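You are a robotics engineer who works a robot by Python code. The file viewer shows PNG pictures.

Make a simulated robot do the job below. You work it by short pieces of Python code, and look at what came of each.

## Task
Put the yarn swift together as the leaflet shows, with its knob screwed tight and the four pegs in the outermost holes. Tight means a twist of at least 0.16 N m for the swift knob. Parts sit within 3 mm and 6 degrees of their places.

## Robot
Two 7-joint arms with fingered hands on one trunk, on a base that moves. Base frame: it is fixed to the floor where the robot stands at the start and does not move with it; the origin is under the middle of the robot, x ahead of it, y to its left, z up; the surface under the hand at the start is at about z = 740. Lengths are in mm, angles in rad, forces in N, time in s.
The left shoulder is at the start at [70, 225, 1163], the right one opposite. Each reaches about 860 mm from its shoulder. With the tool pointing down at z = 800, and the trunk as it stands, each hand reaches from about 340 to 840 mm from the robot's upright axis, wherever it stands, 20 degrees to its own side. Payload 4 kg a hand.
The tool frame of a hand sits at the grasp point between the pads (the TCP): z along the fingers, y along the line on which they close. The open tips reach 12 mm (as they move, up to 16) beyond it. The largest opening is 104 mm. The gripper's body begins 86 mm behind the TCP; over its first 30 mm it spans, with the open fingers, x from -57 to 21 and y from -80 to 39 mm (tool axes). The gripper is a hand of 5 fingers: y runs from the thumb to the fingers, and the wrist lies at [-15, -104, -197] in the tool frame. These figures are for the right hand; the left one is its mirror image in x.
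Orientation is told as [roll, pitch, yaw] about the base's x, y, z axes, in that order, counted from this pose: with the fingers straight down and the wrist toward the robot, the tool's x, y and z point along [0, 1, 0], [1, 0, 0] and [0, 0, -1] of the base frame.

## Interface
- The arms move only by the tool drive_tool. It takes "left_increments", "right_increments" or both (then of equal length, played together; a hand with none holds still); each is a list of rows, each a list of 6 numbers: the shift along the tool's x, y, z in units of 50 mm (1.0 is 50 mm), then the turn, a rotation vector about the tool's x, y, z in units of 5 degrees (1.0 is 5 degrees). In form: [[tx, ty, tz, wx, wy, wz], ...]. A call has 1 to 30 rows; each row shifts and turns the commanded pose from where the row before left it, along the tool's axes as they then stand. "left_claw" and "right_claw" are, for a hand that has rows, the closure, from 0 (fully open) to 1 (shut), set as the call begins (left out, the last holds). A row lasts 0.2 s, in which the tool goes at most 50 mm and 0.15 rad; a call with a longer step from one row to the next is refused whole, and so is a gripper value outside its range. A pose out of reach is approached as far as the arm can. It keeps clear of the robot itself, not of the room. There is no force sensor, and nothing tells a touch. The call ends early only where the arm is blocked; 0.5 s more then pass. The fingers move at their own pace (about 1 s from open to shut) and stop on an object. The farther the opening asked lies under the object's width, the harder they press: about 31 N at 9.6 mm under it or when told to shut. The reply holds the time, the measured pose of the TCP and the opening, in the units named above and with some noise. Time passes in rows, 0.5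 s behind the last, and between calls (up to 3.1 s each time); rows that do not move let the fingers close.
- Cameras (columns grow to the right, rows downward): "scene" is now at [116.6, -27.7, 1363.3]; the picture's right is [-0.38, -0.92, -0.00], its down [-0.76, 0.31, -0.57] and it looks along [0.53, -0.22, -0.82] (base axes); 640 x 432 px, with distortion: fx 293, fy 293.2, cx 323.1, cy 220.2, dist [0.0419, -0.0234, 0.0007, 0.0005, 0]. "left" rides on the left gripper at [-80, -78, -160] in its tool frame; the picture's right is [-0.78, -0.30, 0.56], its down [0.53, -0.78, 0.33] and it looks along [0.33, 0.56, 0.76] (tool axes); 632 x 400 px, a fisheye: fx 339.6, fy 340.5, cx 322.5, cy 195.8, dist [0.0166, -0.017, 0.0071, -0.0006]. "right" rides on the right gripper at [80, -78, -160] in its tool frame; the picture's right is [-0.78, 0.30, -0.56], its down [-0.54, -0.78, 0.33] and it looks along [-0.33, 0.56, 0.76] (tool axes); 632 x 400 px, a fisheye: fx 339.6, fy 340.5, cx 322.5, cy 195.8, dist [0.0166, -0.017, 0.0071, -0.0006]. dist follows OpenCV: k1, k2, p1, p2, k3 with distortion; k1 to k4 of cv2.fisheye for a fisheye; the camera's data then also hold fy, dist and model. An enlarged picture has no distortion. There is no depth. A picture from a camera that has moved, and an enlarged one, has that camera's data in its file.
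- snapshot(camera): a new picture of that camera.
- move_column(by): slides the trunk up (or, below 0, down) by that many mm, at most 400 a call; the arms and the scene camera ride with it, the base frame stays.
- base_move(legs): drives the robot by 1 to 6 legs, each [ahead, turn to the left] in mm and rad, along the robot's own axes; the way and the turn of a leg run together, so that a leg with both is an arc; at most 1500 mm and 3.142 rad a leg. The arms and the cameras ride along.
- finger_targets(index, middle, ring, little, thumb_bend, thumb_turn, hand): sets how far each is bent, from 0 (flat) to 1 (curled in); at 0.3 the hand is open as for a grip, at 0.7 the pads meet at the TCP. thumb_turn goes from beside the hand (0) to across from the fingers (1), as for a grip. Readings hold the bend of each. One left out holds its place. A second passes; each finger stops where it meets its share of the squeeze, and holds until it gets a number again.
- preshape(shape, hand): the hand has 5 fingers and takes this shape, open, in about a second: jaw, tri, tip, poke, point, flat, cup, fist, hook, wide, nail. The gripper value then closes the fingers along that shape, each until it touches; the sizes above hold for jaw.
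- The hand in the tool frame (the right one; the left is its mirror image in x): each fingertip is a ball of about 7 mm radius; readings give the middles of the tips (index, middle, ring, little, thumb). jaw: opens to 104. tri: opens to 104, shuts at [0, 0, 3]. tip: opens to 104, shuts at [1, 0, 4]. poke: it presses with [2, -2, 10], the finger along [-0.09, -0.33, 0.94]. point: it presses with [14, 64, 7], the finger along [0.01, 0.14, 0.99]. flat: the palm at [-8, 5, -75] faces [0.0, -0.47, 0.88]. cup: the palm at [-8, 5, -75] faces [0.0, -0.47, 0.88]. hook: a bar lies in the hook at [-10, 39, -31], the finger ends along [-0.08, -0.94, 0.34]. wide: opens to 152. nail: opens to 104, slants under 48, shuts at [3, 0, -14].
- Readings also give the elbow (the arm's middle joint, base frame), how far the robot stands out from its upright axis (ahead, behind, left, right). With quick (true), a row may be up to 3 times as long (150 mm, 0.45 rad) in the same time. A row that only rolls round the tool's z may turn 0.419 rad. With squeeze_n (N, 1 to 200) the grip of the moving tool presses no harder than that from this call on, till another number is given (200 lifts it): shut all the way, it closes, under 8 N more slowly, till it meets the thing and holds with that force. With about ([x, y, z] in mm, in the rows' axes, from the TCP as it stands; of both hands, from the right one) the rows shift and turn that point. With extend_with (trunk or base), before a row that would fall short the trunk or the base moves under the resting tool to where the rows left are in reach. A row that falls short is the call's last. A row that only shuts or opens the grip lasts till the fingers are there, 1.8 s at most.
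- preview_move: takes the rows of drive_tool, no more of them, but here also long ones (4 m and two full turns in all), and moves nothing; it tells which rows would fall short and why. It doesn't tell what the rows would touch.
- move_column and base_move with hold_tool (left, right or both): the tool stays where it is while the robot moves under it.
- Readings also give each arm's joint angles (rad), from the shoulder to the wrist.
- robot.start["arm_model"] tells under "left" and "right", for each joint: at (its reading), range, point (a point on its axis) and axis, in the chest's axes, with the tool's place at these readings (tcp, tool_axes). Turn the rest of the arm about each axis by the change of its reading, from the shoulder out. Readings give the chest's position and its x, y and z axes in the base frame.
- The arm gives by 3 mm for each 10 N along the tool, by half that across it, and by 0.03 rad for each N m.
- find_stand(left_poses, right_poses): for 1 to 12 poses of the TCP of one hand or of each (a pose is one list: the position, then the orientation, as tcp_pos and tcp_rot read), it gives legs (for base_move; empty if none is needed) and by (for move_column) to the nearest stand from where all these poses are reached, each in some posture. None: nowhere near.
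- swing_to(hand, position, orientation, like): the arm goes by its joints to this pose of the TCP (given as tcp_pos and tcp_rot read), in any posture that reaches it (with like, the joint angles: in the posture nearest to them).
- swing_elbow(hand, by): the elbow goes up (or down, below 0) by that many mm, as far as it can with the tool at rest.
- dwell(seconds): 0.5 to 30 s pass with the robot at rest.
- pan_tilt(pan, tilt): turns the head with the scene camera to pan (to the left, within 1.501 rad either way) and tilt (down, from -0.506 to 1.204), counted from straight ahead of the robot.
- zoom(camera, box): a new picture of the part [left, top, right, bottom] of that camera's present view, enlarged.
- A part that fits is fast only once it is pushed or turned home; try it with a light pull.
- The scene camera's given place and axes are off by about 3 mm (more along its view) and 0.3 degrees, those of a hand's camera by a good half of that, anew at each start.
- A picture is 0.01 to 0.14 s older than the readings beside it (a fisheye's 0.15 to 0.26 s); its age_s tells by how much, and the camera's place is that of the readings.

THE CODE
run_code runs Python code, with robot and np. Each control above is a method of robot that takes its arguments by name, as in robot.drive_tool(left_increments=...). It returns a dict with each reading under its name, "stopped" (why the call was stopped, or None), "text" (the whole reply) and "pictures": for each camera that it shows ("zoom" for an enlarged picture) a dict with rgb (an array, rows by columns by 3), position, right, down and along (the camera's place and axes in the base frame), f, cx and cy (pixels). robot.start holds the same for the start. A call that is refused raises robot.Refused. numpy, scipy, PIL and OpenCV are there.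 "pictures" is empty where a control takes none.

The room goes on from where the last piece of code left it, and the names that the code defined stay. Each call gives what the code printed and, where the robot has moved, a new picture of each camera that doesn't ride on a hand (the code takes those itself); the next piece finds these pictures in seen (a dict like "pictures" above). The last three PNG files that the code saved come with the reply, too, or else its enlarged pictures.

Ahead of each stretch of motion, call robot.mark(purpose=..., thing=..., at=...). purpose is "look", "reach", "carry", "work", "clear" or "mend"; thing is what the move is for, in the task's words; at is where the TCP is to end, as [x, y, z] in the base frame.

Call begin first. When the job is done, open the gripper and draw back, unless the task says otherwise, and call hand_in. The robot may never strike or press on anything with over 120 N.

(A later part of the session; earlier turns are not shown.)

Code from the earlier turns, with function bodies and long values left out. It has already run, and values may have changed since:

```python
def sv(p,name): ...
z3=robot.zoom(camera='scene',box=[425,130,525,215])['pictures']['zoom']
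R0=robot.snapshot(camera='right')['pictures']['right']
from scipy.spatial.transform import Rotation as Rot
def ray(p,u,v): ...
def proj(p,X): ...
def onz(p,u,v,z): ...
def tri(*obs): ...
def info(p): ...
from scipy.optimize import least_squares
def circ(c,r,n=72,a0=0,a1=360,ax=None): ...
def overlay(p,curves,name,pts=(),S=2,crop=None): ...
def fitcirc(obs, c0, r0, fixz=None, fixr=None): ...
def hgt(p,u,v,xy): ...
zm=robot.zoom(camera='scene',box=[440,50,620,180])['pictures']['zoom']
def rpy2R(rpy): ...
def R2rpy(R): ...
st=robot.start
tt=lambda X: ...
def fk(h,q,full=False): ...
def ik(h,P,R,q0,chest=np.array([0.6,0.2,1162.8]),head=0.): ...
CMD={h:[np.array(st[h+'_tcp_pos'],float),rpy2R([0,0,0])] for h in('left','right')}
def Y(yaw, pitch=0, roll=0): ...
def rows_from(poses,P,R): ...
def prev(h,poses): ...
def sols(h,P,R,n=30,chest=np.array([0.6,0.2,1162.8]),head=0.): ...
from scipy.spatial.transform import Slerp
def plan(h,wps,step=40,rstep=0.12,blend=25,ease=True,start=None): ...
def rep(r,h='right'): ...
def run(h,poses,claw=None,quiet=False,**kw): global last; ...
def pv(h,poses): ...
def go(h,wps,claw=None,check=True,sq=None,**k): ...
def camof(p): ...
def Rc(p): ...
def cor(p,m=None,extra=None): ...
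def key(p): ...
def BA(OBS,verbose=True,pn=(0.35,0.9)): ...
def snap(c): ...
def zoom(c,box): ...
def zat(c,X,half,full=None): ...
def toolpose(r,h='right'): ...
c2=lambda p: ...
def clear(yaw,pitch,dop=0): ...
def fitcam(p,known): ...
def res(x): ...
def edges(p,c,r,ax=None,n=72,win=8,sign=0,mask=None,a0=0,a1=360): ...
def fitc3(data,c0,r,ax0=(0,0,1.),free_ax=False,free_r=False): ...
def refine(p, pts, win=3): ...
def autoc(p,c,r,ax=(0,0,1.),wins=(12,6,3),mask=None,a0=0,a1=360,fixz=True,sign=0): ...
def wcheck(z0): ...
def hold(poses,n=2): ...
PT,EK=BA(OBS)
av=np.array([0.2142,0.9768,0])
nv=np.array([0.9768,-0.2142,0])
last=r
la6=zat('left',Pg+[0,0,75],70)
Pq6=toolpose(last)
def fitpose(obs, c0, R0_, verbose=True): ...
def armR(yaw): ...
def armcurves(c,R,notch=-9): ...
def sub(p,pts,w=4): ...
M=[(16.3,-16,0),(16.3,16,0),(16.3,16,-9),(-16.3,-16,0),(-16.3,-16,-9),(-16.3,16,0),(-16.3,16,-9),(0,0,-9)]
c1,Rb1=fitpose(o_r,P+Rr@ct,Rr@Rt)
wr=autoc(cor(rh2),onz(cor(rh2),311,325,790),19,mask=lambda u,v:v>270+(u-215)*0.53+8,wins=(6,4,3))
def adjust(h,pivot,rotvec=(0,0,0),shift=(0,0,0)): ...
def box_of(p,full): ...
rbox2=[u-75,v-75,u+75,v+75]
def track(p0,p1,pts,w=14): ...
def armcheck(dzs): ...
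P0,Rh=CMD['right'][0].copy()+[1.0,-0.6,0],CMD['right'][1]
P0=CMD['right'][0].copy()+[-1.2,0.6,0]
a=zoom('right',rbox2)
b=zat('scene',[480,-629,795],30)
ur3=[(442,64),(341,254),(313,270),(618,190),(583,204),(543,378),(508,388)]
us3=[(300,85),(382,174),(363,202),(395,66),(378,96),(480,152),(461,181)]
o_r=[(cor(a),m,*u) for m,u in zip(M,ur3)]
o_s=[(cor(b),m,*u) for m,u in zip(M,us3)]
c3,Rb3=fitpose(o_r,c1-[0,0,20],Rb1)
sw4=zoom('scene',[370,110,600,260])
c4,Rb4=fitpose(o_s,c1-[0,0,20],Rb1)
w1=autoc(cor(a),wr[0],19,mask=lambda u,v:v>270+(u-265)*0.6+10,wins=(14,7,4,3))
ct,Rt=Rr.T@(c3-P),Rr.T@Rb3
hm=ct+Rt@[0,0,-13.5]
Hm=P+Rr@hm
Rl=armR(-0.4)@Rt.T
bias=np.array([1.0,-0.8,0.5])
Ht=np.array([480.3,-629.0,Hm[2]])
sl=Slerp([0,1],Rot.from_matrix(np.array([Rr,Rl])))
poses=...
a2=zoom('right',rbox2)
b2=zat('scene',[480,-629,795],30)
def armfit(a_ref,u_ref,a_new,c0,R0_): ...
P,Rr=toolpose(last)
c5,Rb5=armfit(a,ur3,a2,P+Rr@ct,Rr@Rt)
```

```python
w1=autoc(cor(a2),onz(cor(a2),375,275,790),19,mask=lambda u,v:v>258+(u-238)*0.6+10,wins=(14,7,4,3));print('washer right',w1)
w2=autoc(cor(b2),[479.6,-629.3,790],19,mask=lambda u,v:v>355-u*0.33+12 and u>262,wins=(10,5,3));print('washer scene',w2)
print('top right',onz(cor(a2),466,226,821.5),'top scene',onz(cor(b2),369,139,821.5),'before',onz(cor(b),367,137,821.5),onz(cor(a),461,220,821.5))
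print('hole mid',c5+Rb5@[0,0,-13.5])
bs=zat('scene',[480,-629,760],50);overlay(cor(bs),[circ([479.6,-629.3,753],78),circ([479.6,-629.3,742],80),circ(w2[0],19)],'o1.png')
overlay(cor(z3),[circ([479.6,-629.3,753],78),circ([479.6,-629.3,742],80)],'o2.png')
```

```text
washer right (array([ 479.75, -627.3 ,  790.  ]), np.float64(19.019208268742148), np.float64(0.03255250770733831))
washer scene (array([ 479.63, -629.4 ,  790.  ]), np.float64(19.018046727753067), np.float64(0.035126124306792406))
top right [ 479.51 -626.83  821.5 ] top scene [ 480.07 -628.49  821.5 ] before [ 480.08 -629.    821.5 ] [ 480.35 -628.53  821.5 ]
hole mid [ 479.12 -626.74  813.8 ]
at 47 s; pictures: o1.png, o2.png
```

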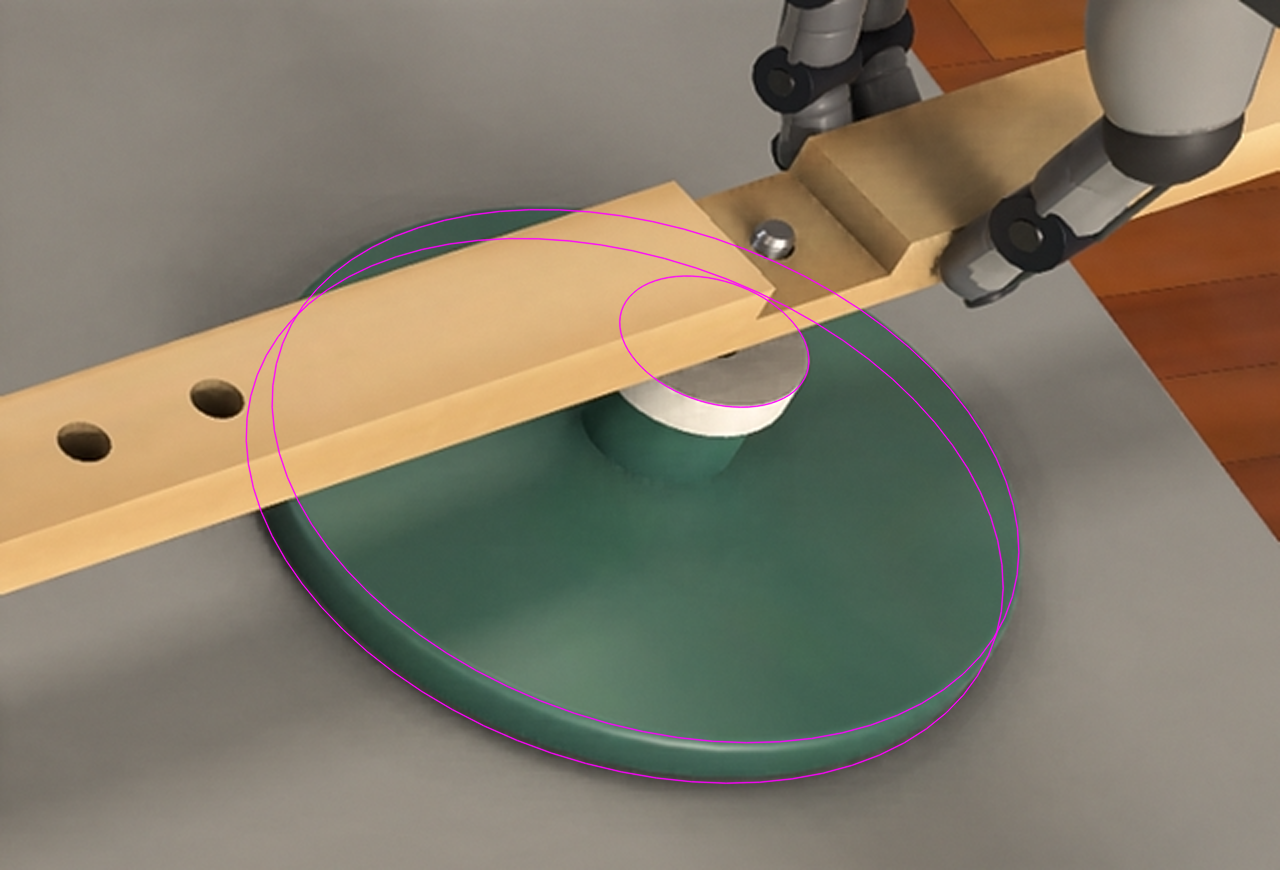

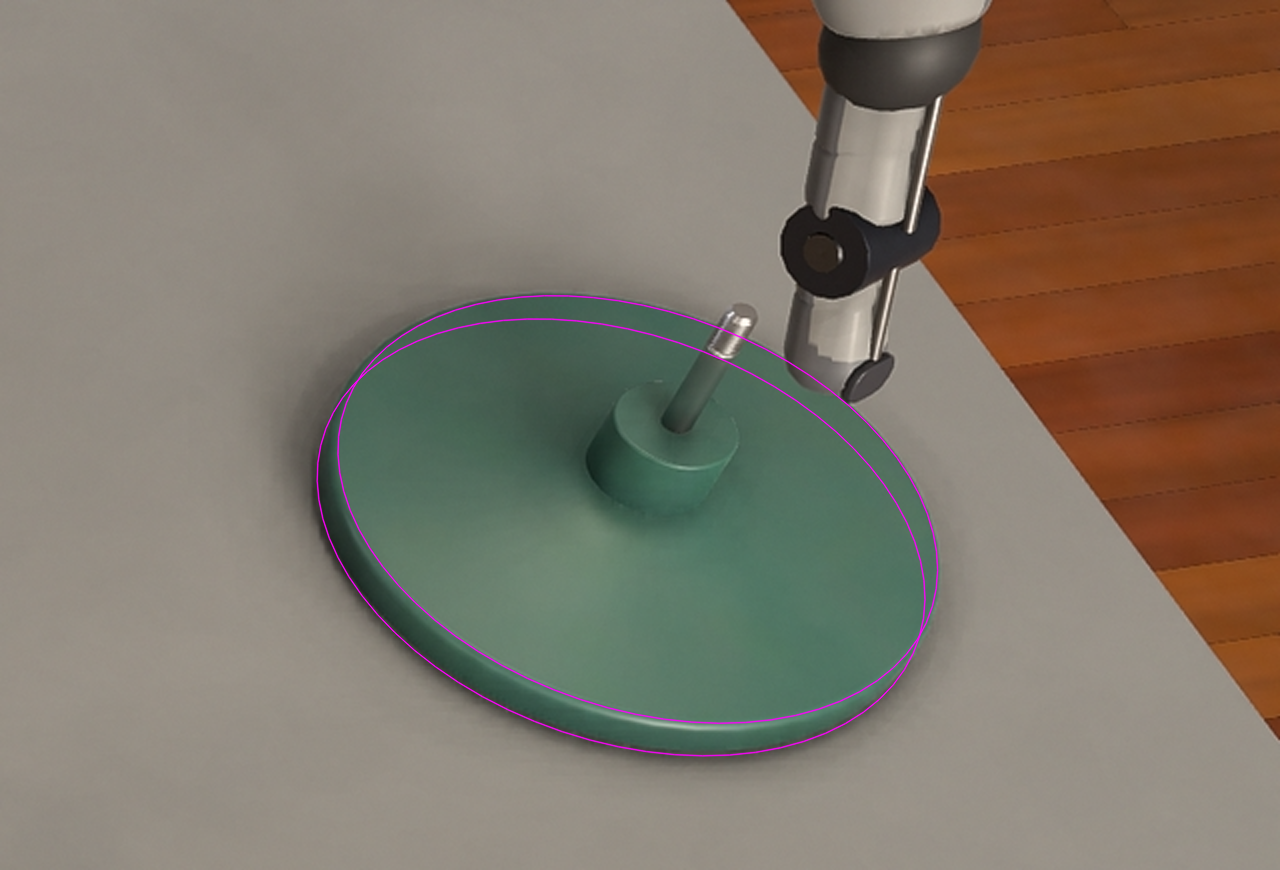

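```python
Hm=c5+Rb5@[0,0,-13.5]
tg=adjust('right',Hm,(0.04,0.005,0),(0.6,-0.4,0))
r=run('right',hold([tg,(tg[0]+[0,0,-1.2],tg[1]),(tg[0]+[0,0,-2.5],tg[1])],2))
def armstate(show=True):
    global c5,Rb5
    P,Rr=toolpose(last);a=zoom('right',rbox2);b=zat('scene',[480,-629,795],30)
    t=track(aref,a,ur3,w=12);c5,Rb5=fitpose([(cor(a),m,u,v) for m,(u,v,q) in zip(M,t) if q>0.85],c5,Rb5,verbose=False)
    e=proj(cor(a),np.array([c5+Rb5@[s,16,-18] for s in(40,-30)]));k=(e[1,1]-e[0,1])/(e[1,0]-e[0,0])
    w1=autoc(cor(a),[479.7,-627.8,790],19,mask=lambda u,v:v>e[0,1]+(u-e[0,0])*k+12,wins=(14,7,4,3))
    print('arm',c5,'up',Rb5[:,2],'in tool',Rr.T@(c5-P));print('washer',w1);print('hole bottom - washer',c5+Rb5@[0,0,-18]-w1[0])
    overlay(cor(a),armcurves(c5,Rb5)+[circ(w1[0],19)],'o1.png',S=1);sv(b,'o2.png')
aref=a
armstate()
```

```text
t 48.3 stop None | pos [ 480.2 -663.4  817.5] rpy [-1.55 -0.92  0.11] | err [-0.33 -0.89  0.21] [0.09 0.11 0.  ] | open 22.4
   q [1.216, 1.473, -1.696, 1.136, 2.173, -0.529, -0.684] elbow [117.1, -551.5, 1145.5] chest [0.6, -0.7, 1163.5]
   tips [[8.2, 19.6, 3.1], [-8.4, 20.4, 5.0], [-25.2, -3.8, -66.9], [-37.7, -5.1, -71.4], [-0.1, -20.9, 2.3]]
arm [ 481.12 -627.78  822.41] up [-0.01  0.06  1.  ] in tool [35.47  1.07 -5.85]
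washer (array([ 480.48, -627.74,  790.  ]), np.float64(19.436988999271247), np.float64(0.09896460034376986))
hole bottom - washer [ 0.82 -1.13 14.44]
at 48 s; pictures: scene, o1.png, o2.png
```

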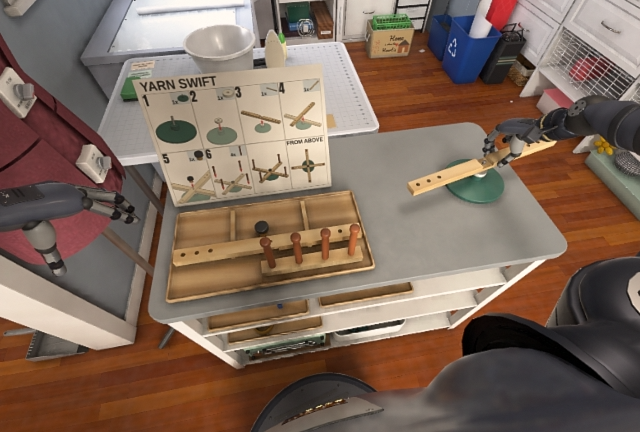

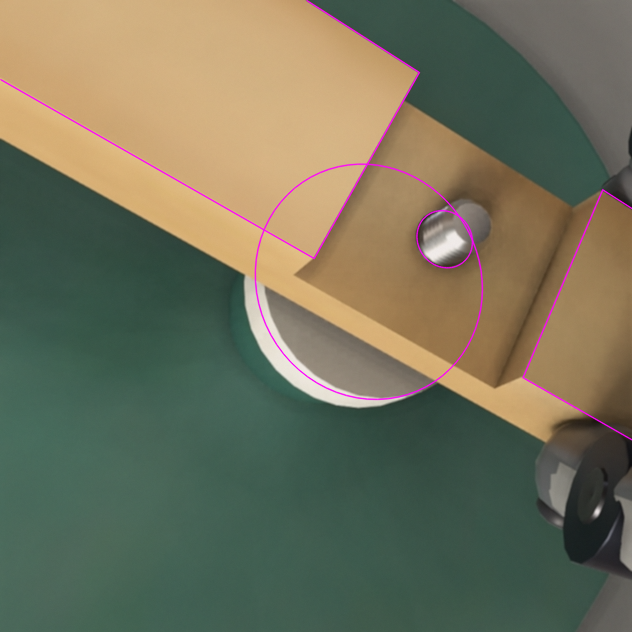

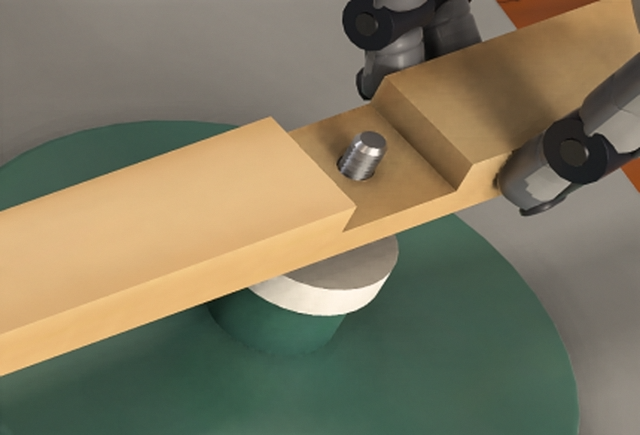

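```python
robot.mark(purpose='carry',thing='swift arm with the notch up',at=[480,-663,803])
Hm=c5+Rb5@[0,0,-13.5]
poses=[adjust('right',Hm,(0.025*min(1,z/7),0,0),(-0.3,0.4,-z)) for z in (2,4.5,7,9.5,12,14)]
r=run('right',hold(poses,1))
armstate()
```

```text
t 50.0 stop None | pos [ 481.4 -661.6  803.1] rpy [-0.29 -1.15  0.06] | err [1.17 0.71 0.66] [-0.08 -0.12 -0.03] | open 22.4
   q [1.164, 1.442, -1.686, 1.086, 2.29, -0.52, -0.777] elbow [123.9, -549.2, 1139.2] chest [0.2, -0.7, 1163.6]
   tips [[9.1, 19.2, 4.2], [-8.4, 20.4, 5.0], [-25.2, -3.8, -66.9], [-37.7, -5.1, -71.4], [0.1, -21.2, 2.9]]
Traceback (most recent call last):
  File "code60", line 6, in <module>
    armstate()
    ~~~~~~~~^^
  File "code59", line 10, in armstate
    w1=autoc(cor(a),[479.7,-627.8,790],19,mask=lambda u,v:v>e[0,1]+(u-e[0,0])*k+12,wins=(14,7,4,3))
  File "code38", line 8, in autoc
    s=least_squares(lambda x:np.linalg.norm(Q[:,:2]-x[:2],axis=1)-x[2],[c[0],c[1],r],loss='cauchy',f_scale=0.15); c[:2]=s.x[:2]; rr=s.x[2]
  File "code38", line 8, in <lambda>
    s=least_squares(lambda x:np.linalg.norm(Q[:,:2]-x[:2],axis=1)-x[2],[c[0],c[1],r],loss='cauchy',f_scale=0.15); c[:2]=s.x[:2]; rr=s.x[2]
                                            ~^^^^^^
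IndexError: too many indices for array: array is 1-dimensional, but 2 were indexed
at 50 s; pictures: scene, 217_zoom.png, 219_zoom.png
```

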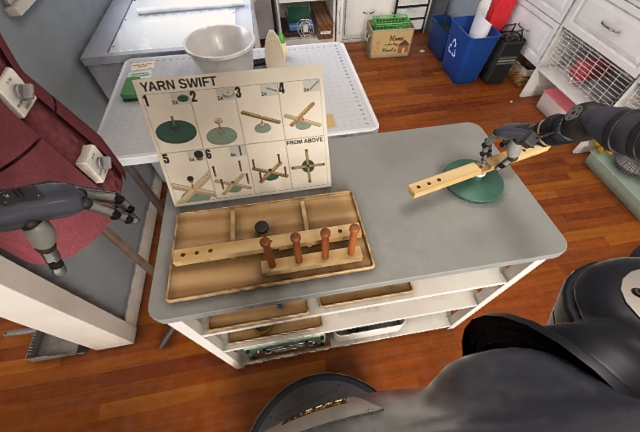

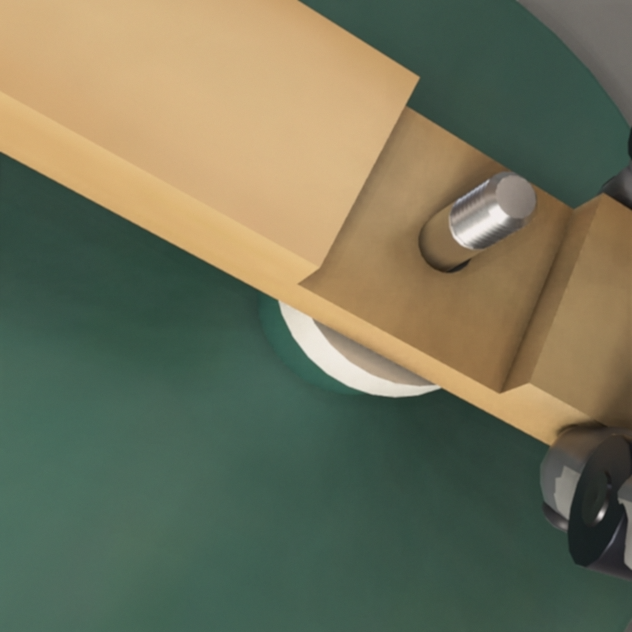

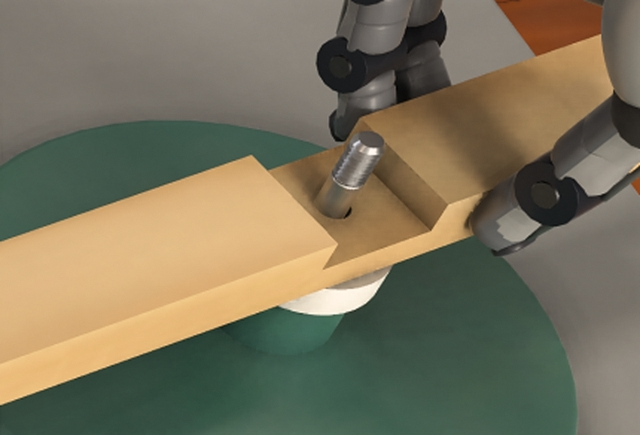

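```python
print(c5,Rb5[:,2])
Pst,Rst=np.array(st['right_tcp_pos']),rpy2R(st['right_tcp_rot'])
def toolray(p,u,v,pose):
    o,d=ray(cor(p),u,v);return pose[1].T@(o-pose[0]),pose[1].T@d
G=[(zm,(Pst,Rst),[(352,70),(343,95),(343,135),(352,163),(375,187),(400,197)]),(la6,Pq6,[(281,35),(310,62),(360,74),(410,70),(450,52),(473,25)]),(R0,(Pst,Rst),[(632,275),(600,300),(575,335),(555,375),(545,398)])]
rs=[toolray(p,u,v,po) for p,po,U in G for u,v in U];axw=np.array([0,0.602,0.7985]);wr0=np.array([-15,-104,-197.])
def res(x):
    c=wr0+x[0]*axw+[x[2],0,0];return [np.linalg.norm(o+d*((c-o)@axw)/(d@axw)-c)-x[1] for o,d in rs]
s=least_squares(res,[70,38,0],loss='soft_l1');print(s.x,np.round(s.fun,1));c=wr0+s.x[0]*axw;print('ring centre',c,'lowest',c+s.x[1]*np.array([0,-.7985,.602]))
def T(po,X): return np.array(X)@po[1].T+po[0]
cv=[circ(wr0+sv_*axw,r_,ax=axw) for sv_,r_ in((s.x[0],s.x[1]),(s.x[0]+10,s.x[1]),(s.x[0]+30,30),(s.x[0]+50,28))]
overlay(cor(zm),[T((Pst,Rst),k) for k in cv],'o1.png');overlay(cor(la6),[T(Pq6,k) for k in cv],'o2.png')
sv(zat('scene',toolpose(last)[0]+[-30,0,80],60),'o3.png')
```

```text
[ 478.81 -628.6   809.07] [-0.    0.01  1.  ]
[72.22 29.68 -1.56] [ 0.6 -1.  -2.  -1.3 -1.4 -0.4  2.   2.1  0.1 -0.4  0.1  0.1  0.8  3.9  3.4 -0.2 -2.8]
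ring centre [ -15.    -60.52 -139.33] lowest [ -15.    -84.22 -121.46]
at 50 s; pictures: o1.png, o2.png, o3.png
```

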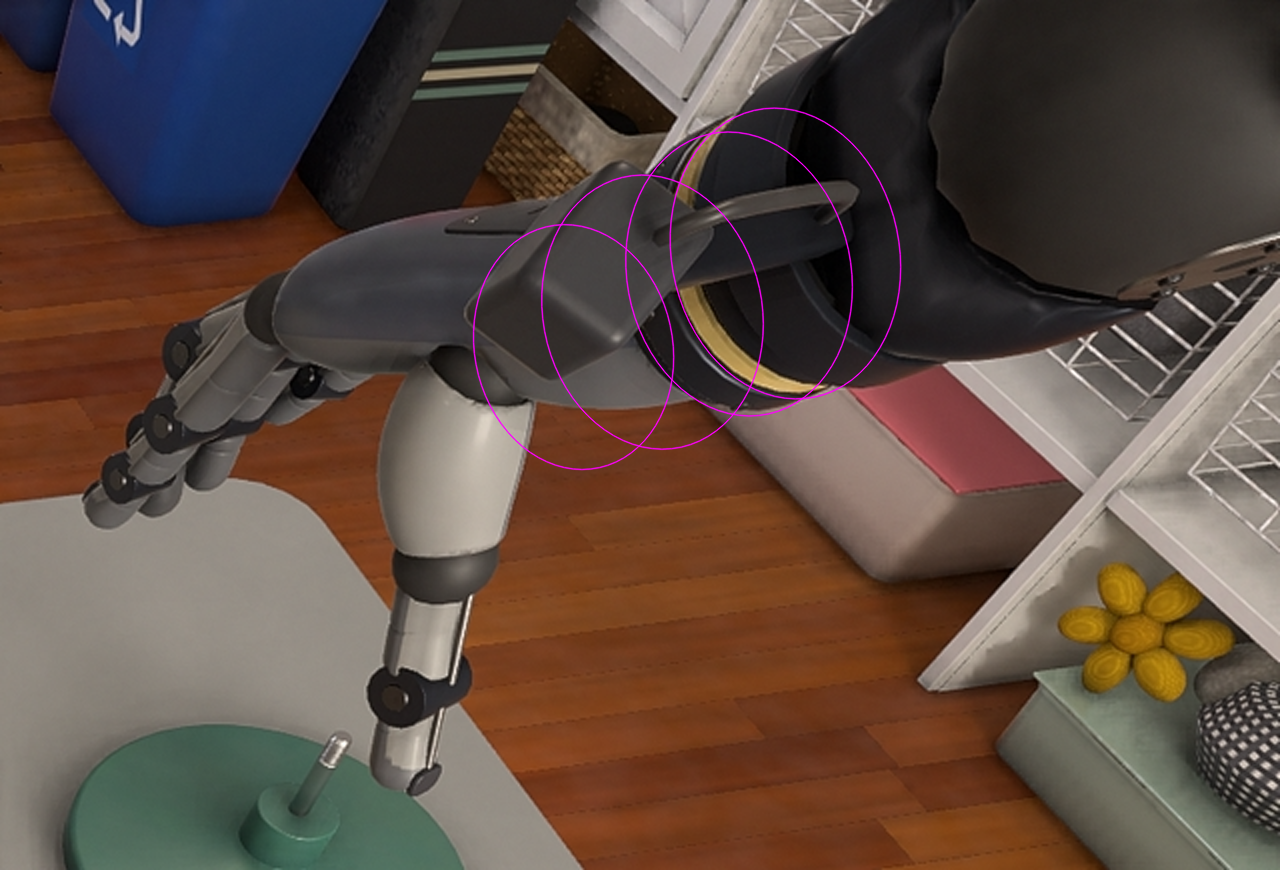

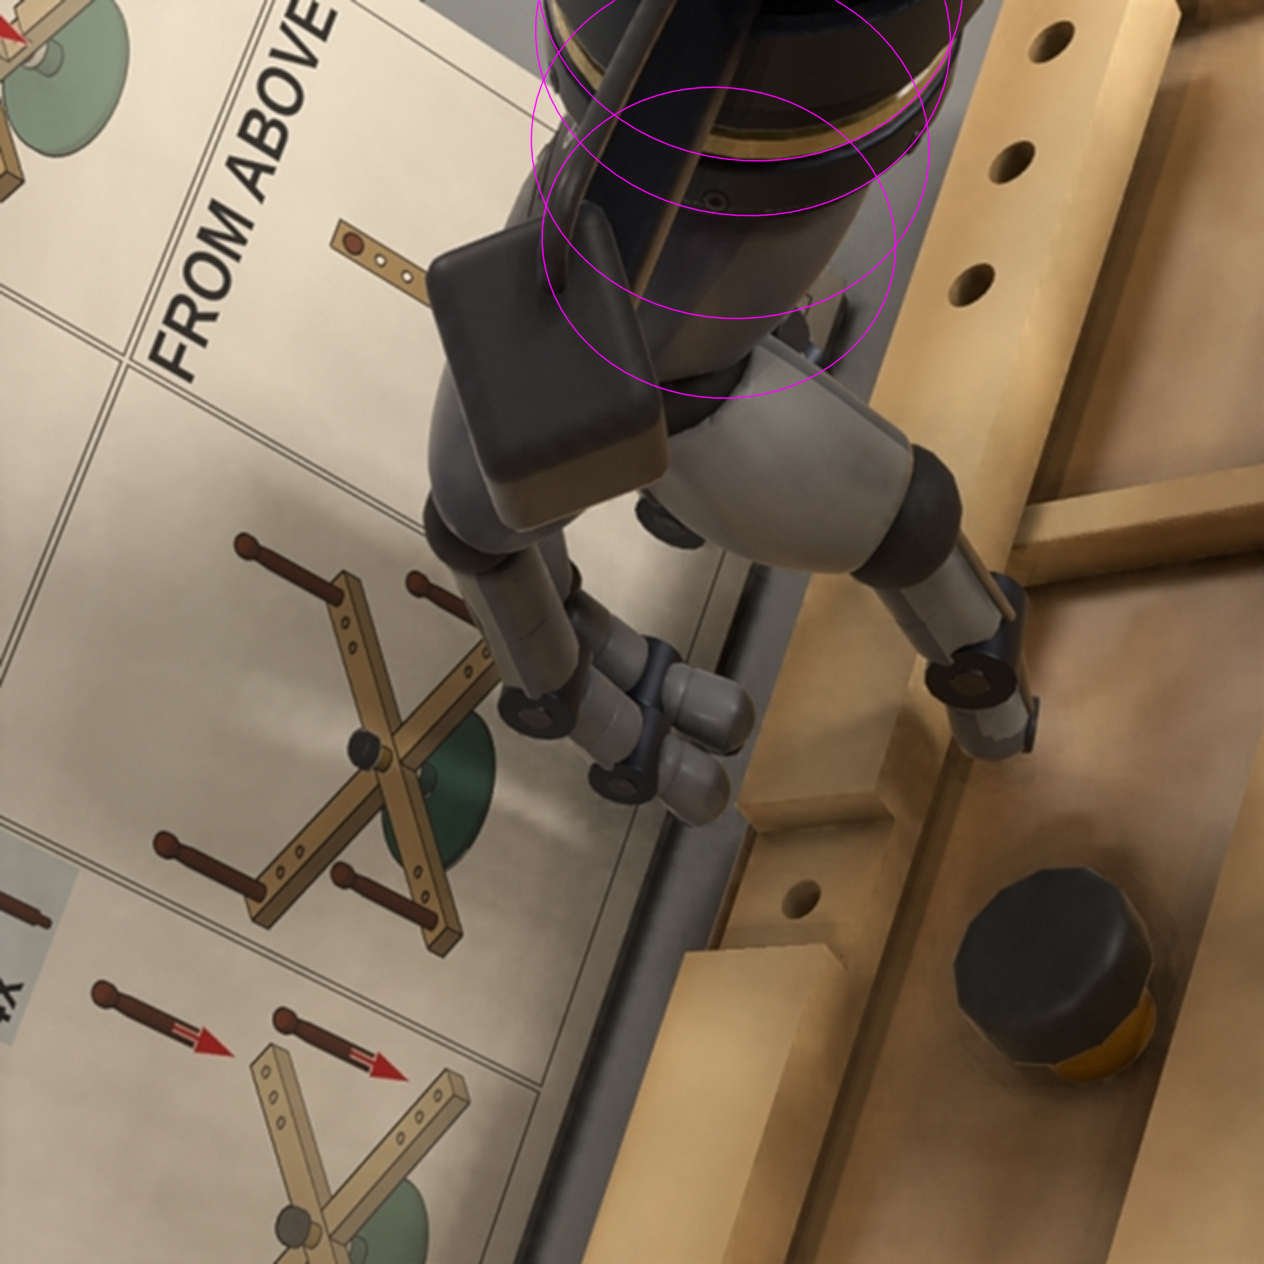

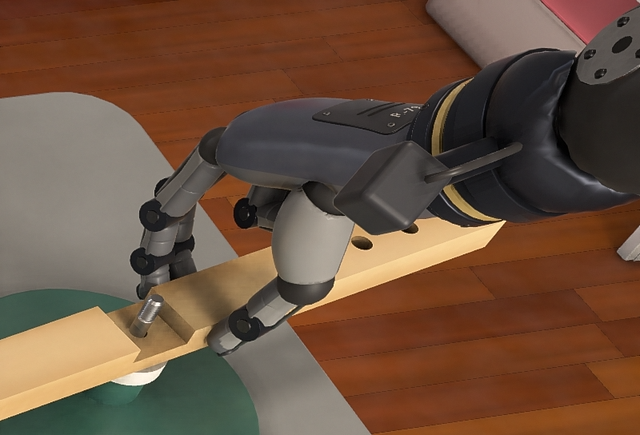

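```python
robot.mark(purpose='clear',thing='swift arm with the notch up',at=[481,-662,850])
P0,R0h=CMD['right'][0].copy(),CMD['right'][1]
r=run('right',[(P0,R0h)]*2,claw=0.48)
A2=PT['a2c'].copy();av2=np.array([0.2157,0.9765,0]);nv2=np.array([0.9765,-0.2157,0]);Ra2=Y(-12.45,1)
Pg=A2-34*av2+6*nv2;Pg[2]=771.5
robot.mark(purpose='reach',thing='swift arm with the notch down',at=Pg.round().tolist())
poses=plan('right',[(P0+[0,0,45],R0h,22),(P0+[0,60,75],R0h,40),(Pg+35*nv2-70*av2+[0,0,100],Ra2),(Pg+8*nv2+[0,0,70],Ra2,32),(Pg+[0,0,24],Ra2,22)],step=48,blend=20)
print(len(poses),pv('right',poses)[:40]);r=run('right',hold(poses,2))
R8=snap('right');sv(R8,'o1.png');la8=zat('left',Pg+[-20,0,60],65);sv(la8,'o2.png');sa8=zat('scene',Pg+[-30,0,70],55);sv(sa8,'o3.png')
```

```text
t 51.9 stop None | pos [ 481.5 -662.   802.8] rpy [-0.29 -1.15  0.06] | err [1.27 0.31 0.36] [-0.08 -0.12 -0.03] | open 54.3
   q [1.164, 1.442, -1.686, 1.082, 2.292, -0.52, -0.78] elbow [123.9, -549.2, 1139.2] chest [0.2, -0.8, 1163.6]
   tips [[8.6, 34.5, 4.2], [-8.4, 33.2, 4.2], [-25.9, -6.2, -56.0], [-36.4, -7.8, -61.8], [-0.1, -35.4, 2.7]]
19 every row is in reach
right fingertips a
t 56.1 stop None | pos [485.4 -81.2 796.8] rpy [  0.     1.09 -12.38] | err [0.53 0.81 1.3 ] [0.02 0.09 0.07] | open 54.3
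   q [1.239, 0.532, -1.752, 1.974, 0.541, -1.501, 1.812] elbow [347.1, -373.6, 1064.1] chest [0.2, 0.8, 1163.4]
   tips [[8.6, 34.5, 4.2], [-8.4, 33.2, 4.2], [-25.9, -6.2, -56.0], [-36.4, -7.8, -61.8], [-0.1, -35.4, 2.7]]
at 56 s; pictures: scene, o1.png, o2.png, o3.png
```

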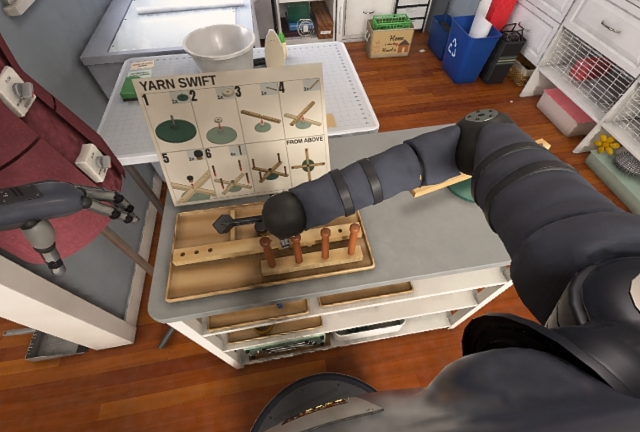

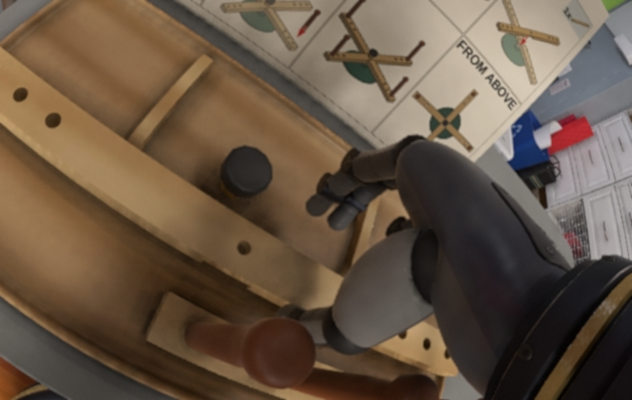

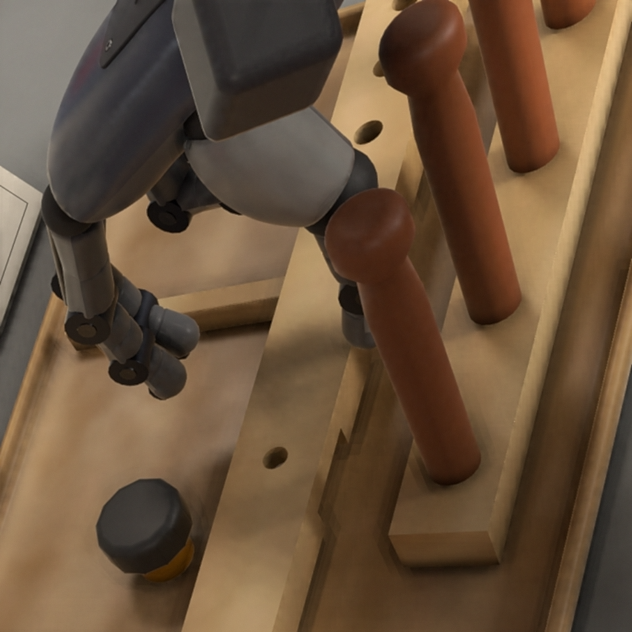

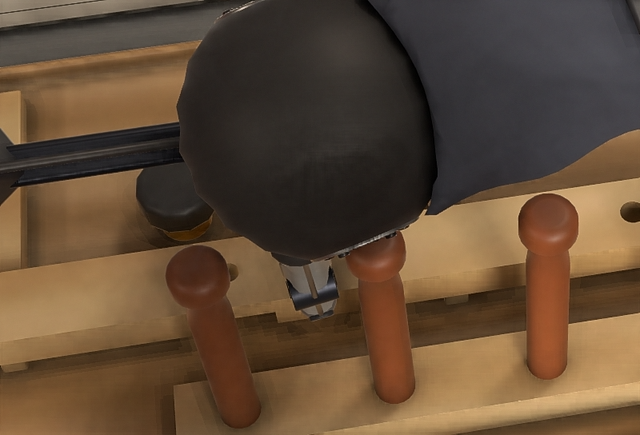

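```python
rp8=zoom('right',[160,255,340,400]);rk8=zoom('right',[195,120,305,275]);P8=toolpose(last)
print('arm2 hole seen',onz(cor(R8),244,247.5,775.2),A2)
Pc=Pg+[-0.4,-0.5,-0.6]
r=run('right',hold([(Pc+[0,0,z],Ra2) for z in (16,6,0)],1))
la9=zat('left',Pg+[-20,0,50],65);sv(la9,'o1.png')
r=run('right',[(Pc,Ra2)]*3,claw=1,squeeze_n=31)
R9=snap('right');ra9=zat('right',A2,85,R9);sv(ra9,'o2.png');sv(rp8,'o3.png')
```

```text
arm2 hole seen [485.76 -46.23 775.2 ] [486.35 -47.51 775.23]
t 57.0 stop None | pos [484.  -81.6 770.9] rpy [  0.     1.09 -12.38] | err [-0.47  0.91  0.  ] [0.02 0.09 0.07] | open 54.3
   q [1.206, 0.52, -1.791, 1.934, 0.494, -1.459, 1.838] elbow [343.4, -372.0, 1051.8] chest [0.6, 0.4, 1164.2]
   tips [[8.6, 34.5, 4.2], [-8.4, 33.2, 4.2], [-25.9, -6.2, -56.0], [-36.4, -7.8, -61.8], [-0.1, -35.4, 2.7]]
t 59.1 stop None | pos [484.1 -81.7 771.1] rpy [  0.     1.09 -12.38] | err [-0.37  0.81  0.2 ] [0.02 0.09 0.07] | open 16.9
   q [1.206, 0.52, -1.791, 1.934, 0.496, -1.459, 1.836] elbow [343.4, -372.0, 1051.8] chest [0.6, 0.5, 1164.1]
   tips [[7.9, 14.5, 4.6], [-6.5, 13.6, 3.4], [-24.9, -6.9, -61.1], [-35.6, -7.7, -67.7], [0.2, -26.5, 3.4]]
at 59 s; pictures: scene, o1.png, o2.png, o3.png
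```

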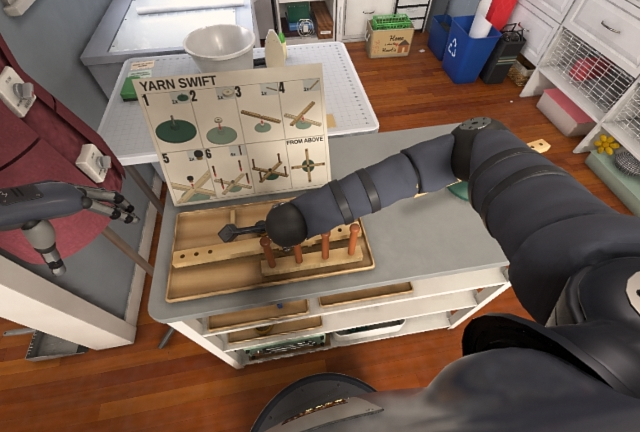

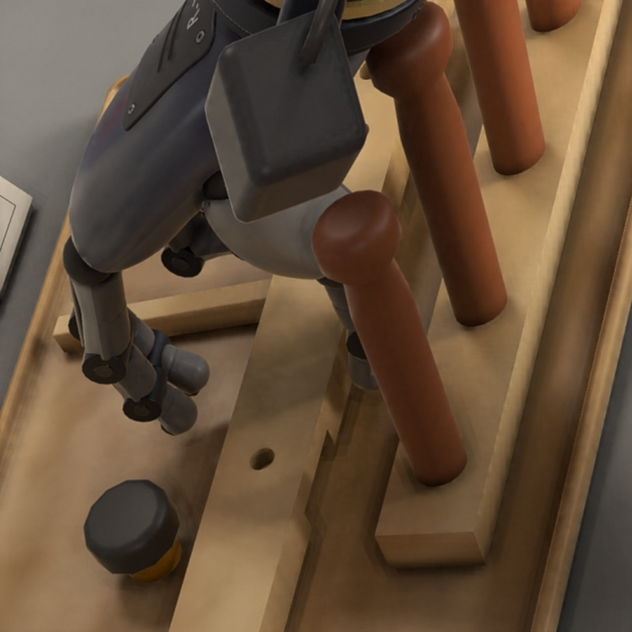

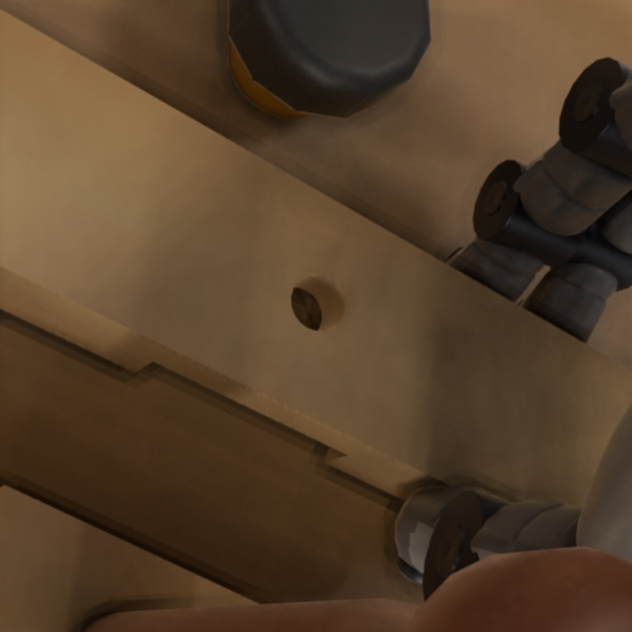

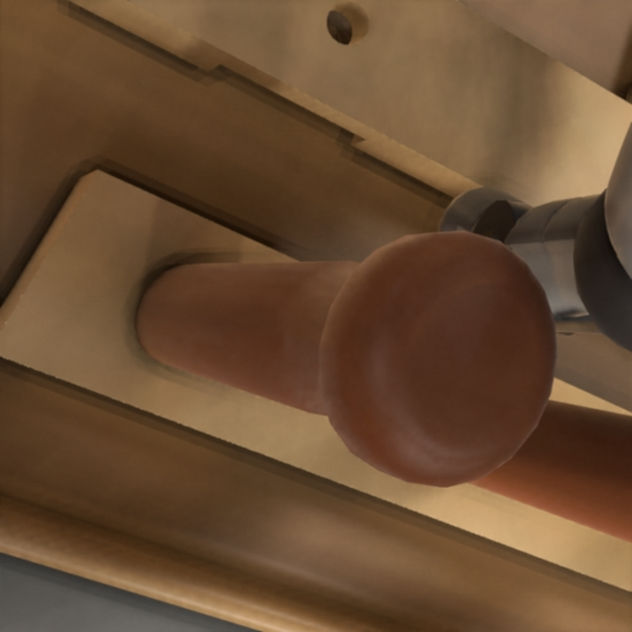

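```python
P9=toolpose(last)
robot.mark(purpose='carry',thing='swift arm with the notch down',at=[446,-635,803])
r=run('right',hold([(Pc+[0,0,z]+nv2*n,Ra2) for z,n in ((5,0),(15,0),(30,2),(48,8),(62,16))],2))
R10=snap('right');P,Rr=toolpose(last)
u,v=proj(cor(R10),P+Rr@[30,-6,0]);rbox3=[u-70,v-70,u+70,v+70]
rh10=zoom('right',rbox3);rl10=zoom('right',[0,55,110,165]);sv(rh10,'o1.png');sv(rl10,'o2.png');sa10=zoom('scene',[160,170,380,280]);sv(sa10,'o3.png')
```

```text
t 60.7 stop None | pos [499.6 -85.  833.4] rpy [  0.     1.09 -12.38] | err [-0.49  0.96  0.5 ] [0.02 0.09 0.07] | open 16.6
   q [1.311, 0.552, -1.709, 1.991, 0.632, -1.52, 1.763] elbow [348.6, -379.9, 1085.3] chest [0.8, 0.3, 1164.2]
   tips [[7.9, 14.5, 4.6], [-8.6, 13.9, 4.8], [-25.1, -4.1, -66.3], [-37.0, -6.1, -69.8], [-0.4, -27.0, 3.1]]
at 61 s; pictures: scene, o1.png, o2.png, o3.png
```

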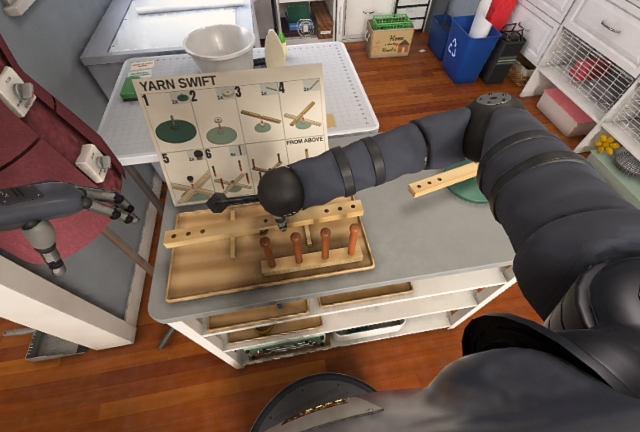

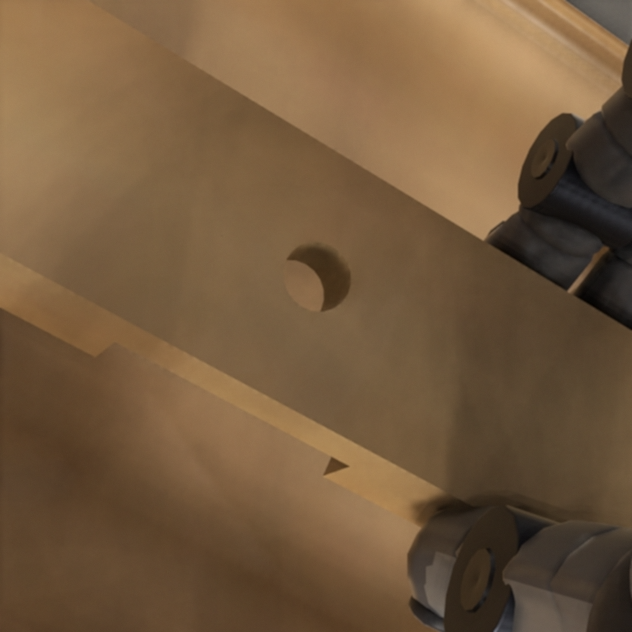

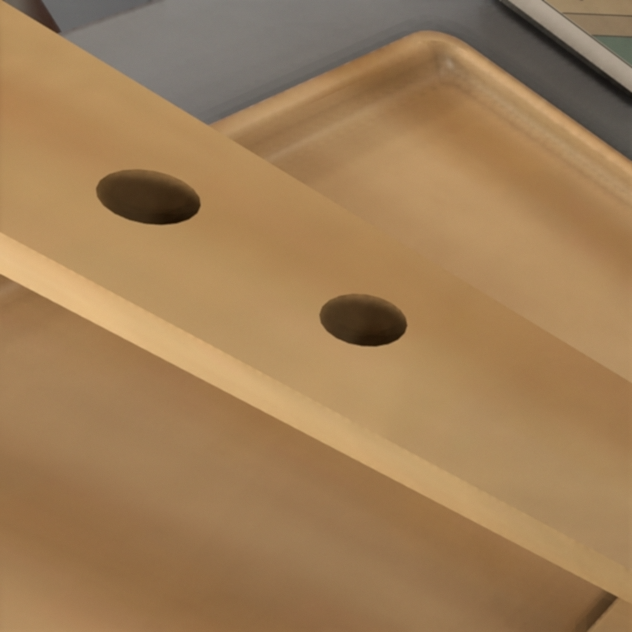

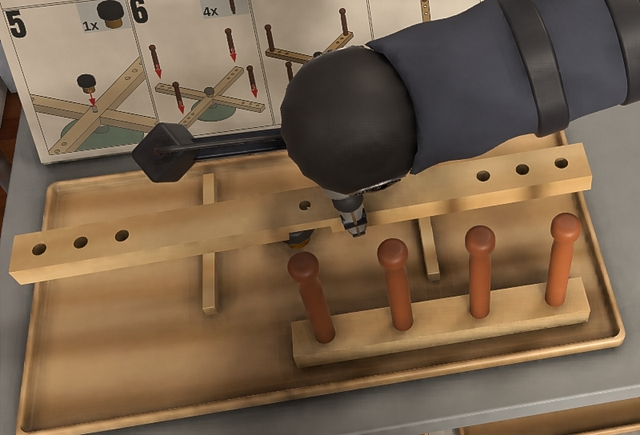

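```python
def fitpose(obs,c0,R0_,verbose=True,lines=()):
    rs=[(ray(p,u,v),np.array(m,float)) for p,m,u,v in obs]; ls=[(ray(p,u,v),np.array(m,float),np.array(e,float)) for p,m,e,u,v in lines]
    def res(x,raw=False):
        R=Rot.from_rotvec(x[3:]).as_matrix()@R0_;o=[]
        for (a,d),m in rs:
            v=x[:3]+R@m-a;o.append(np.cross(v,d)/(1 if raw else 0.1+0.001*np.linalg.norm(v)))
        for (a,d),m,e in ls:
            v=x[:3]+R@m-a;n=np.cross(d,R@e);o.append(np.array([v@n/np.linalg.norm(n),0,0])/(1 if raw else 0.1+0.001*np.linalg.norm(v)))
        return np.array(o) if raw else np.concatenate(o)
    s=least_squares(res,np.r_[c0,0,0,0],loss='soft_l1');R=Rot.from_rotvec(s.x[3:]).as_matrix()@R0_
    if verbose: print('resid',np.linalg.norm(res(s.x,True),axis=1))
    return s.x[:3],R
M2=[(0,0,0),(16.3,16,-9),(16.3,16,-18),(-16.3,16,-9),(-16.3,16,-18)];u2=[(317,276.5),(115,343),(96,357),(350,466),(323,475)]
o_r=[(cor(rh10),m,*u) for m,u in zip(M2,u2)]+[(cor(rl10),(135,0,0),363.5,320),(cor(rl10),(165,0,0),148,197)]
ln=[(cor(rh10),(0,-16,0),(1,0,0),u,v) for u,v in[(92,1),(300,129),(487,241),(630,328)]]+[(cor(rh10),(0,16,0),(1,0,0),u,v) for u,v in[(1,254),(445,493)]]
c,Rb=fitpose(o_r,P+34*av2,armR(-12.4),lines=ln);print('right',c,Rr.T@(c-P),Rr.T@Rb)
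o_s=[(cor(sa10),(s,0,0),u,v) for s,u,v in [(195,39,249),(165,81,243),(135,122,236),(0,305,206),(-135,483,176),(-165,522,169),(-195,561,163)]]
c_,Rb_=fitpose(o_r+o_s,c,Rb,lines=ln);print('all',c_,Rr.T@(c_-P),Rr.T@Rb_)
sa1=zoom('scene',[400,165,480,220]);sv(sa1,'o1.png')
def armcurves2(c,R):
    T=lambda m:np.array(m,float)@R.T+c
    cv=[T([[215,16,0],[-215,16,0],[-215,-16,0],[215,-16,0],[215,16,0]]),T([[215,16,-18],[16.3,16,-18],[16.3,16,-9],[-16.3,16,-9],[-16.3,16,-18],[-215,16,-18]])]
    cv=[np.concatenate([np.linspace(a,b,25) for a,b in zip(k[:-1],k[1:])]) for k in cv]
    return cv+[circ(T([0,0,0]),4.3,ax=R[:,2])]+[circ(T([s,0,0]),5.2,ax=R[:,2]) for s in(195,165,135,-135,-165,-195)]
overlay(cor(rh10),armcurves2(c,Rb),'o2.png',S=1)
```

```text
resid [0.09 0.09 0.06 0.07 0.03 0.06 0.05 0.1  0.1  0.05 0.02 0.07 0.06]
right [500.99 -50.14 836.51] [34.35 -6.17 -2.99] [[ 1.    0.01  0.04]
 [ 0.01 -1.   -0.03]
 [ 0.04  0.03 -1.  ]]
resid [0.09 0.12 0.02 0.05 0.09 0.14 0.28 0.43 0.94 0.68 0.6  0.25 0.71 0.46 0.12 0.12 0.02 0.09 0.07 0.11]
all [500.95 -50.   836.77] [34.47 -6.25 -3.25] [[ 1.    0.01  0.05]
 [ 0.01 -1.   -0.03]
 [ 0.05  0.03 -1.  ]]
at 61 s; pictures: o1.png, o2.png
```

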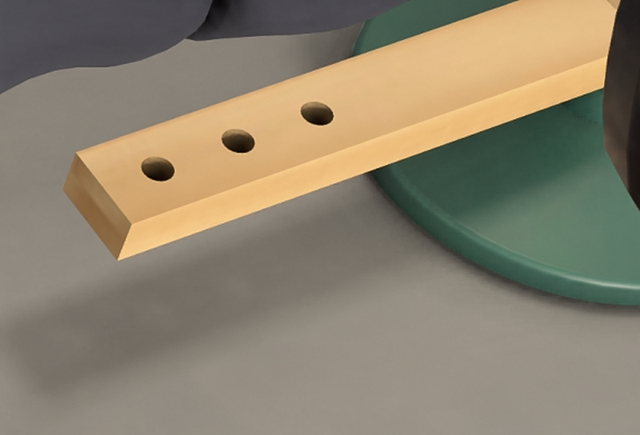

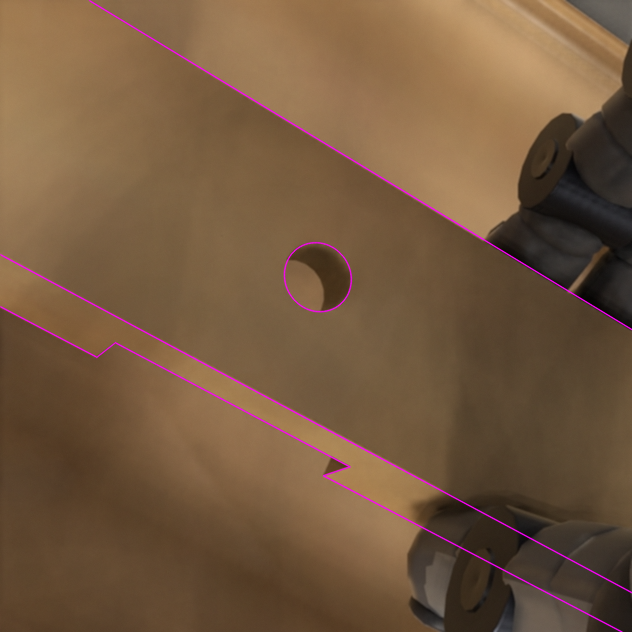

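```python
S0=np.array([479.8,-628.8])
hs=[onz(cor(sa1),u,v,808) for u,v in[(158,169),(238,141),(317,113.5)]];print(hs,[np.linalg.norm(h[:2]-S0) for h in hs]);yaw1=np.degrees(np.arctan2(-(hs[0][0]-S0[0]),hs[0][1]-S0[1]));print('yaw1',yaw1)
ct,Rt=Rr.T@(c-P),Rr.T@Rb
Rt_e=Rot.from_rotvec([0,-0.02,0]).as_matrix()@Rt;print(Rt_e[:,0])   # some more droop on the way
Rh=armR(yaw1-90)@Rt_e.T;Pt=np.r_[S0,821.5+9+9]-Rh@ct;print(Pt,np.degrees(R2rpy(Rh)))
Rm=lambda y:armR(y)@Rt_e.T
poses=plan('right',[([485,-300,868],Rm(-14)),([470,-440,872],Rm(-28)),(Pt+[0,25,30],Rm(yaw1-84)),(Pt+[0,0,24],Rh,20),(Pt,Rh,12)],step=42,rstep=0.115,blend=25)
pegs=np.array([[432,-34],[419,-93.5],[405.5,-152],[392,-210.5]])
for Pq,Rq in poses:
    A=np.array([[s,w,-18] for s in np.linspace(-215,215,44) for w in(-16,16)])@(Rq@Rt).T+Pq+Rq@ct
    d1=np.min(np.linalg.norm(A[:,None,:2]-pegs[None],axis=2))-12
    n=A@nv;aa=A@av;lf=643+(A[:,2]-740)*0.43;d2=np.min(np.hypot(np.maximum(lf-n,0),np.maximum(-125-aa,0)))
    print(Pq.round(),round(d1),round(d2),A[:,2].min().round())
print(len(poses),pv('right',poses)[:200])
```

```text
[array([ 477.23, -434.38,  808.  ]), array([ 477.61, -464.33,  808.  ]), array([ 477.95, -494.41,  808.  ])] [np.float64(194.43203739825975), np.float64(164.48003885004678), np.float64(134.39850569523475)]
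yaw1 0.7582913444914426
[1.   0.01 0.06]
[ 445.83 -635.5   834.17] [  3.58   1.89 -88.81]
[ 499. -106.  836.] 47 153 813.0
[ 496. -146.  843.] 52 150 823.0
[ 493. -185.  849.] 58 147 832.0
[ 490. -225.  856.] 65 145 842.0
[ 487. -265.  862.] 71 142 847.0
[ 484. -305.  867.] 79 137 850.0
[ 480. -345.  869.] 92 116 852.0
[ 476. -385.  870.] 110 95 853.0
[ 472. -423.  871.] 132 74 854.0
[ 468. -451.  871.] 158 49 854.0
[ 465. -472.  871.] 186 27 854.0
[ 463. -491.  870.] 214 41 853.0
[ 460. -511.  869.] 242 67 852.0
[ 457. -531.  868.] 270 103 851.0
[ 454. -550.  867.] 298 142 850.0
[ 452. -570.  866.] 324 183 849.0
[ 449. -589.  865.] 347 225 848.0
[ 447. -609.  863.] 368 269 846.0
[ 446. -626.  859.] 383 305 842.0
[ 446. -634.  851.] 390 321 834.0
[ 446. -636.  840.] 391 322 823.0
[ 446. -636.  834.] 391 322 817.0
22 every row is in reach
right fingertips at the last pose, as now bent (base frame): [[455.0, -650.0, 831.0], [439.0, -650.0, 830.0], [417.0, -635.0, 899.0], [405.0, -633.0, 903.0], [446.0, -609.0, 833.
at 61 s; pictures: scene
```

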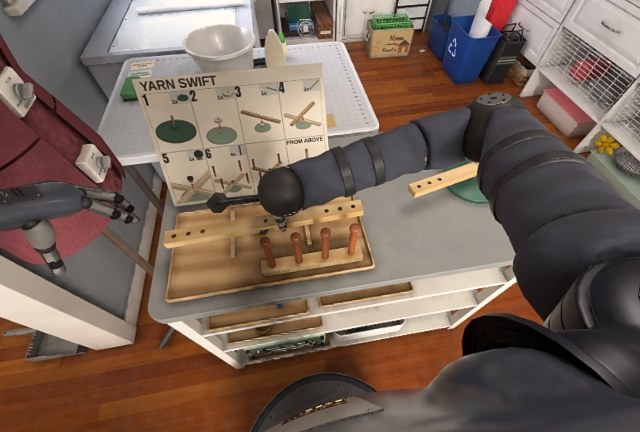

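```python
poses=plan('right',[([485,-300,868],Rm(-14)),([465,-480,872],Rm(-28)),(Pt+[0,20,30],Rm(yaw1-84)),(Pt+[0,0,24],Rh,20),(Pt,Rh,12)],step=42,rstep=0.115,blend=25)
assert pv('right',poses).startswith('every')
r=run('right',hold(poses,2))
R11=snap('right');P,Rr=toolpose(last)
u,v=proj(cor(R11),np.r_[S0,815]);rbox4=[u-80,v-80,u+80,v+80]
rh11=zoom('right',rbox4);rl11=zoom('right',[0,55,110,165]);sh11=zat('scene',np.r_[S0,820],30)
sv(R11,'o1.png');sv(rh11,'o2.png');sv(sh11,'o3.png')
```

```text
t 65.8 stop None | pos [ 445.6 -637.2  833.6] rpy [  3.27   1.78 -88.87] | err [-0.23 -1.7  -0.57] [-0.12  0.31 -0.04] | open 16.3
   q [1.213, 1.449, -1.576, 1.548, 0.883, -1.281, 1.894] elbow [124.7, -551.3, 1142.8] chest [0.0, -1.0, 1165.1]
   tips [[6.8, 13.9, 3.8], [-7.6, 12.9, 4.3], [-25.1, -4.1, -66.3], [-37.0, -6.1, -69.8], [-0.4, -27.0, 3.1]]
at 66 s; pictures: scene, o1.png, o2.png, o3.png
```

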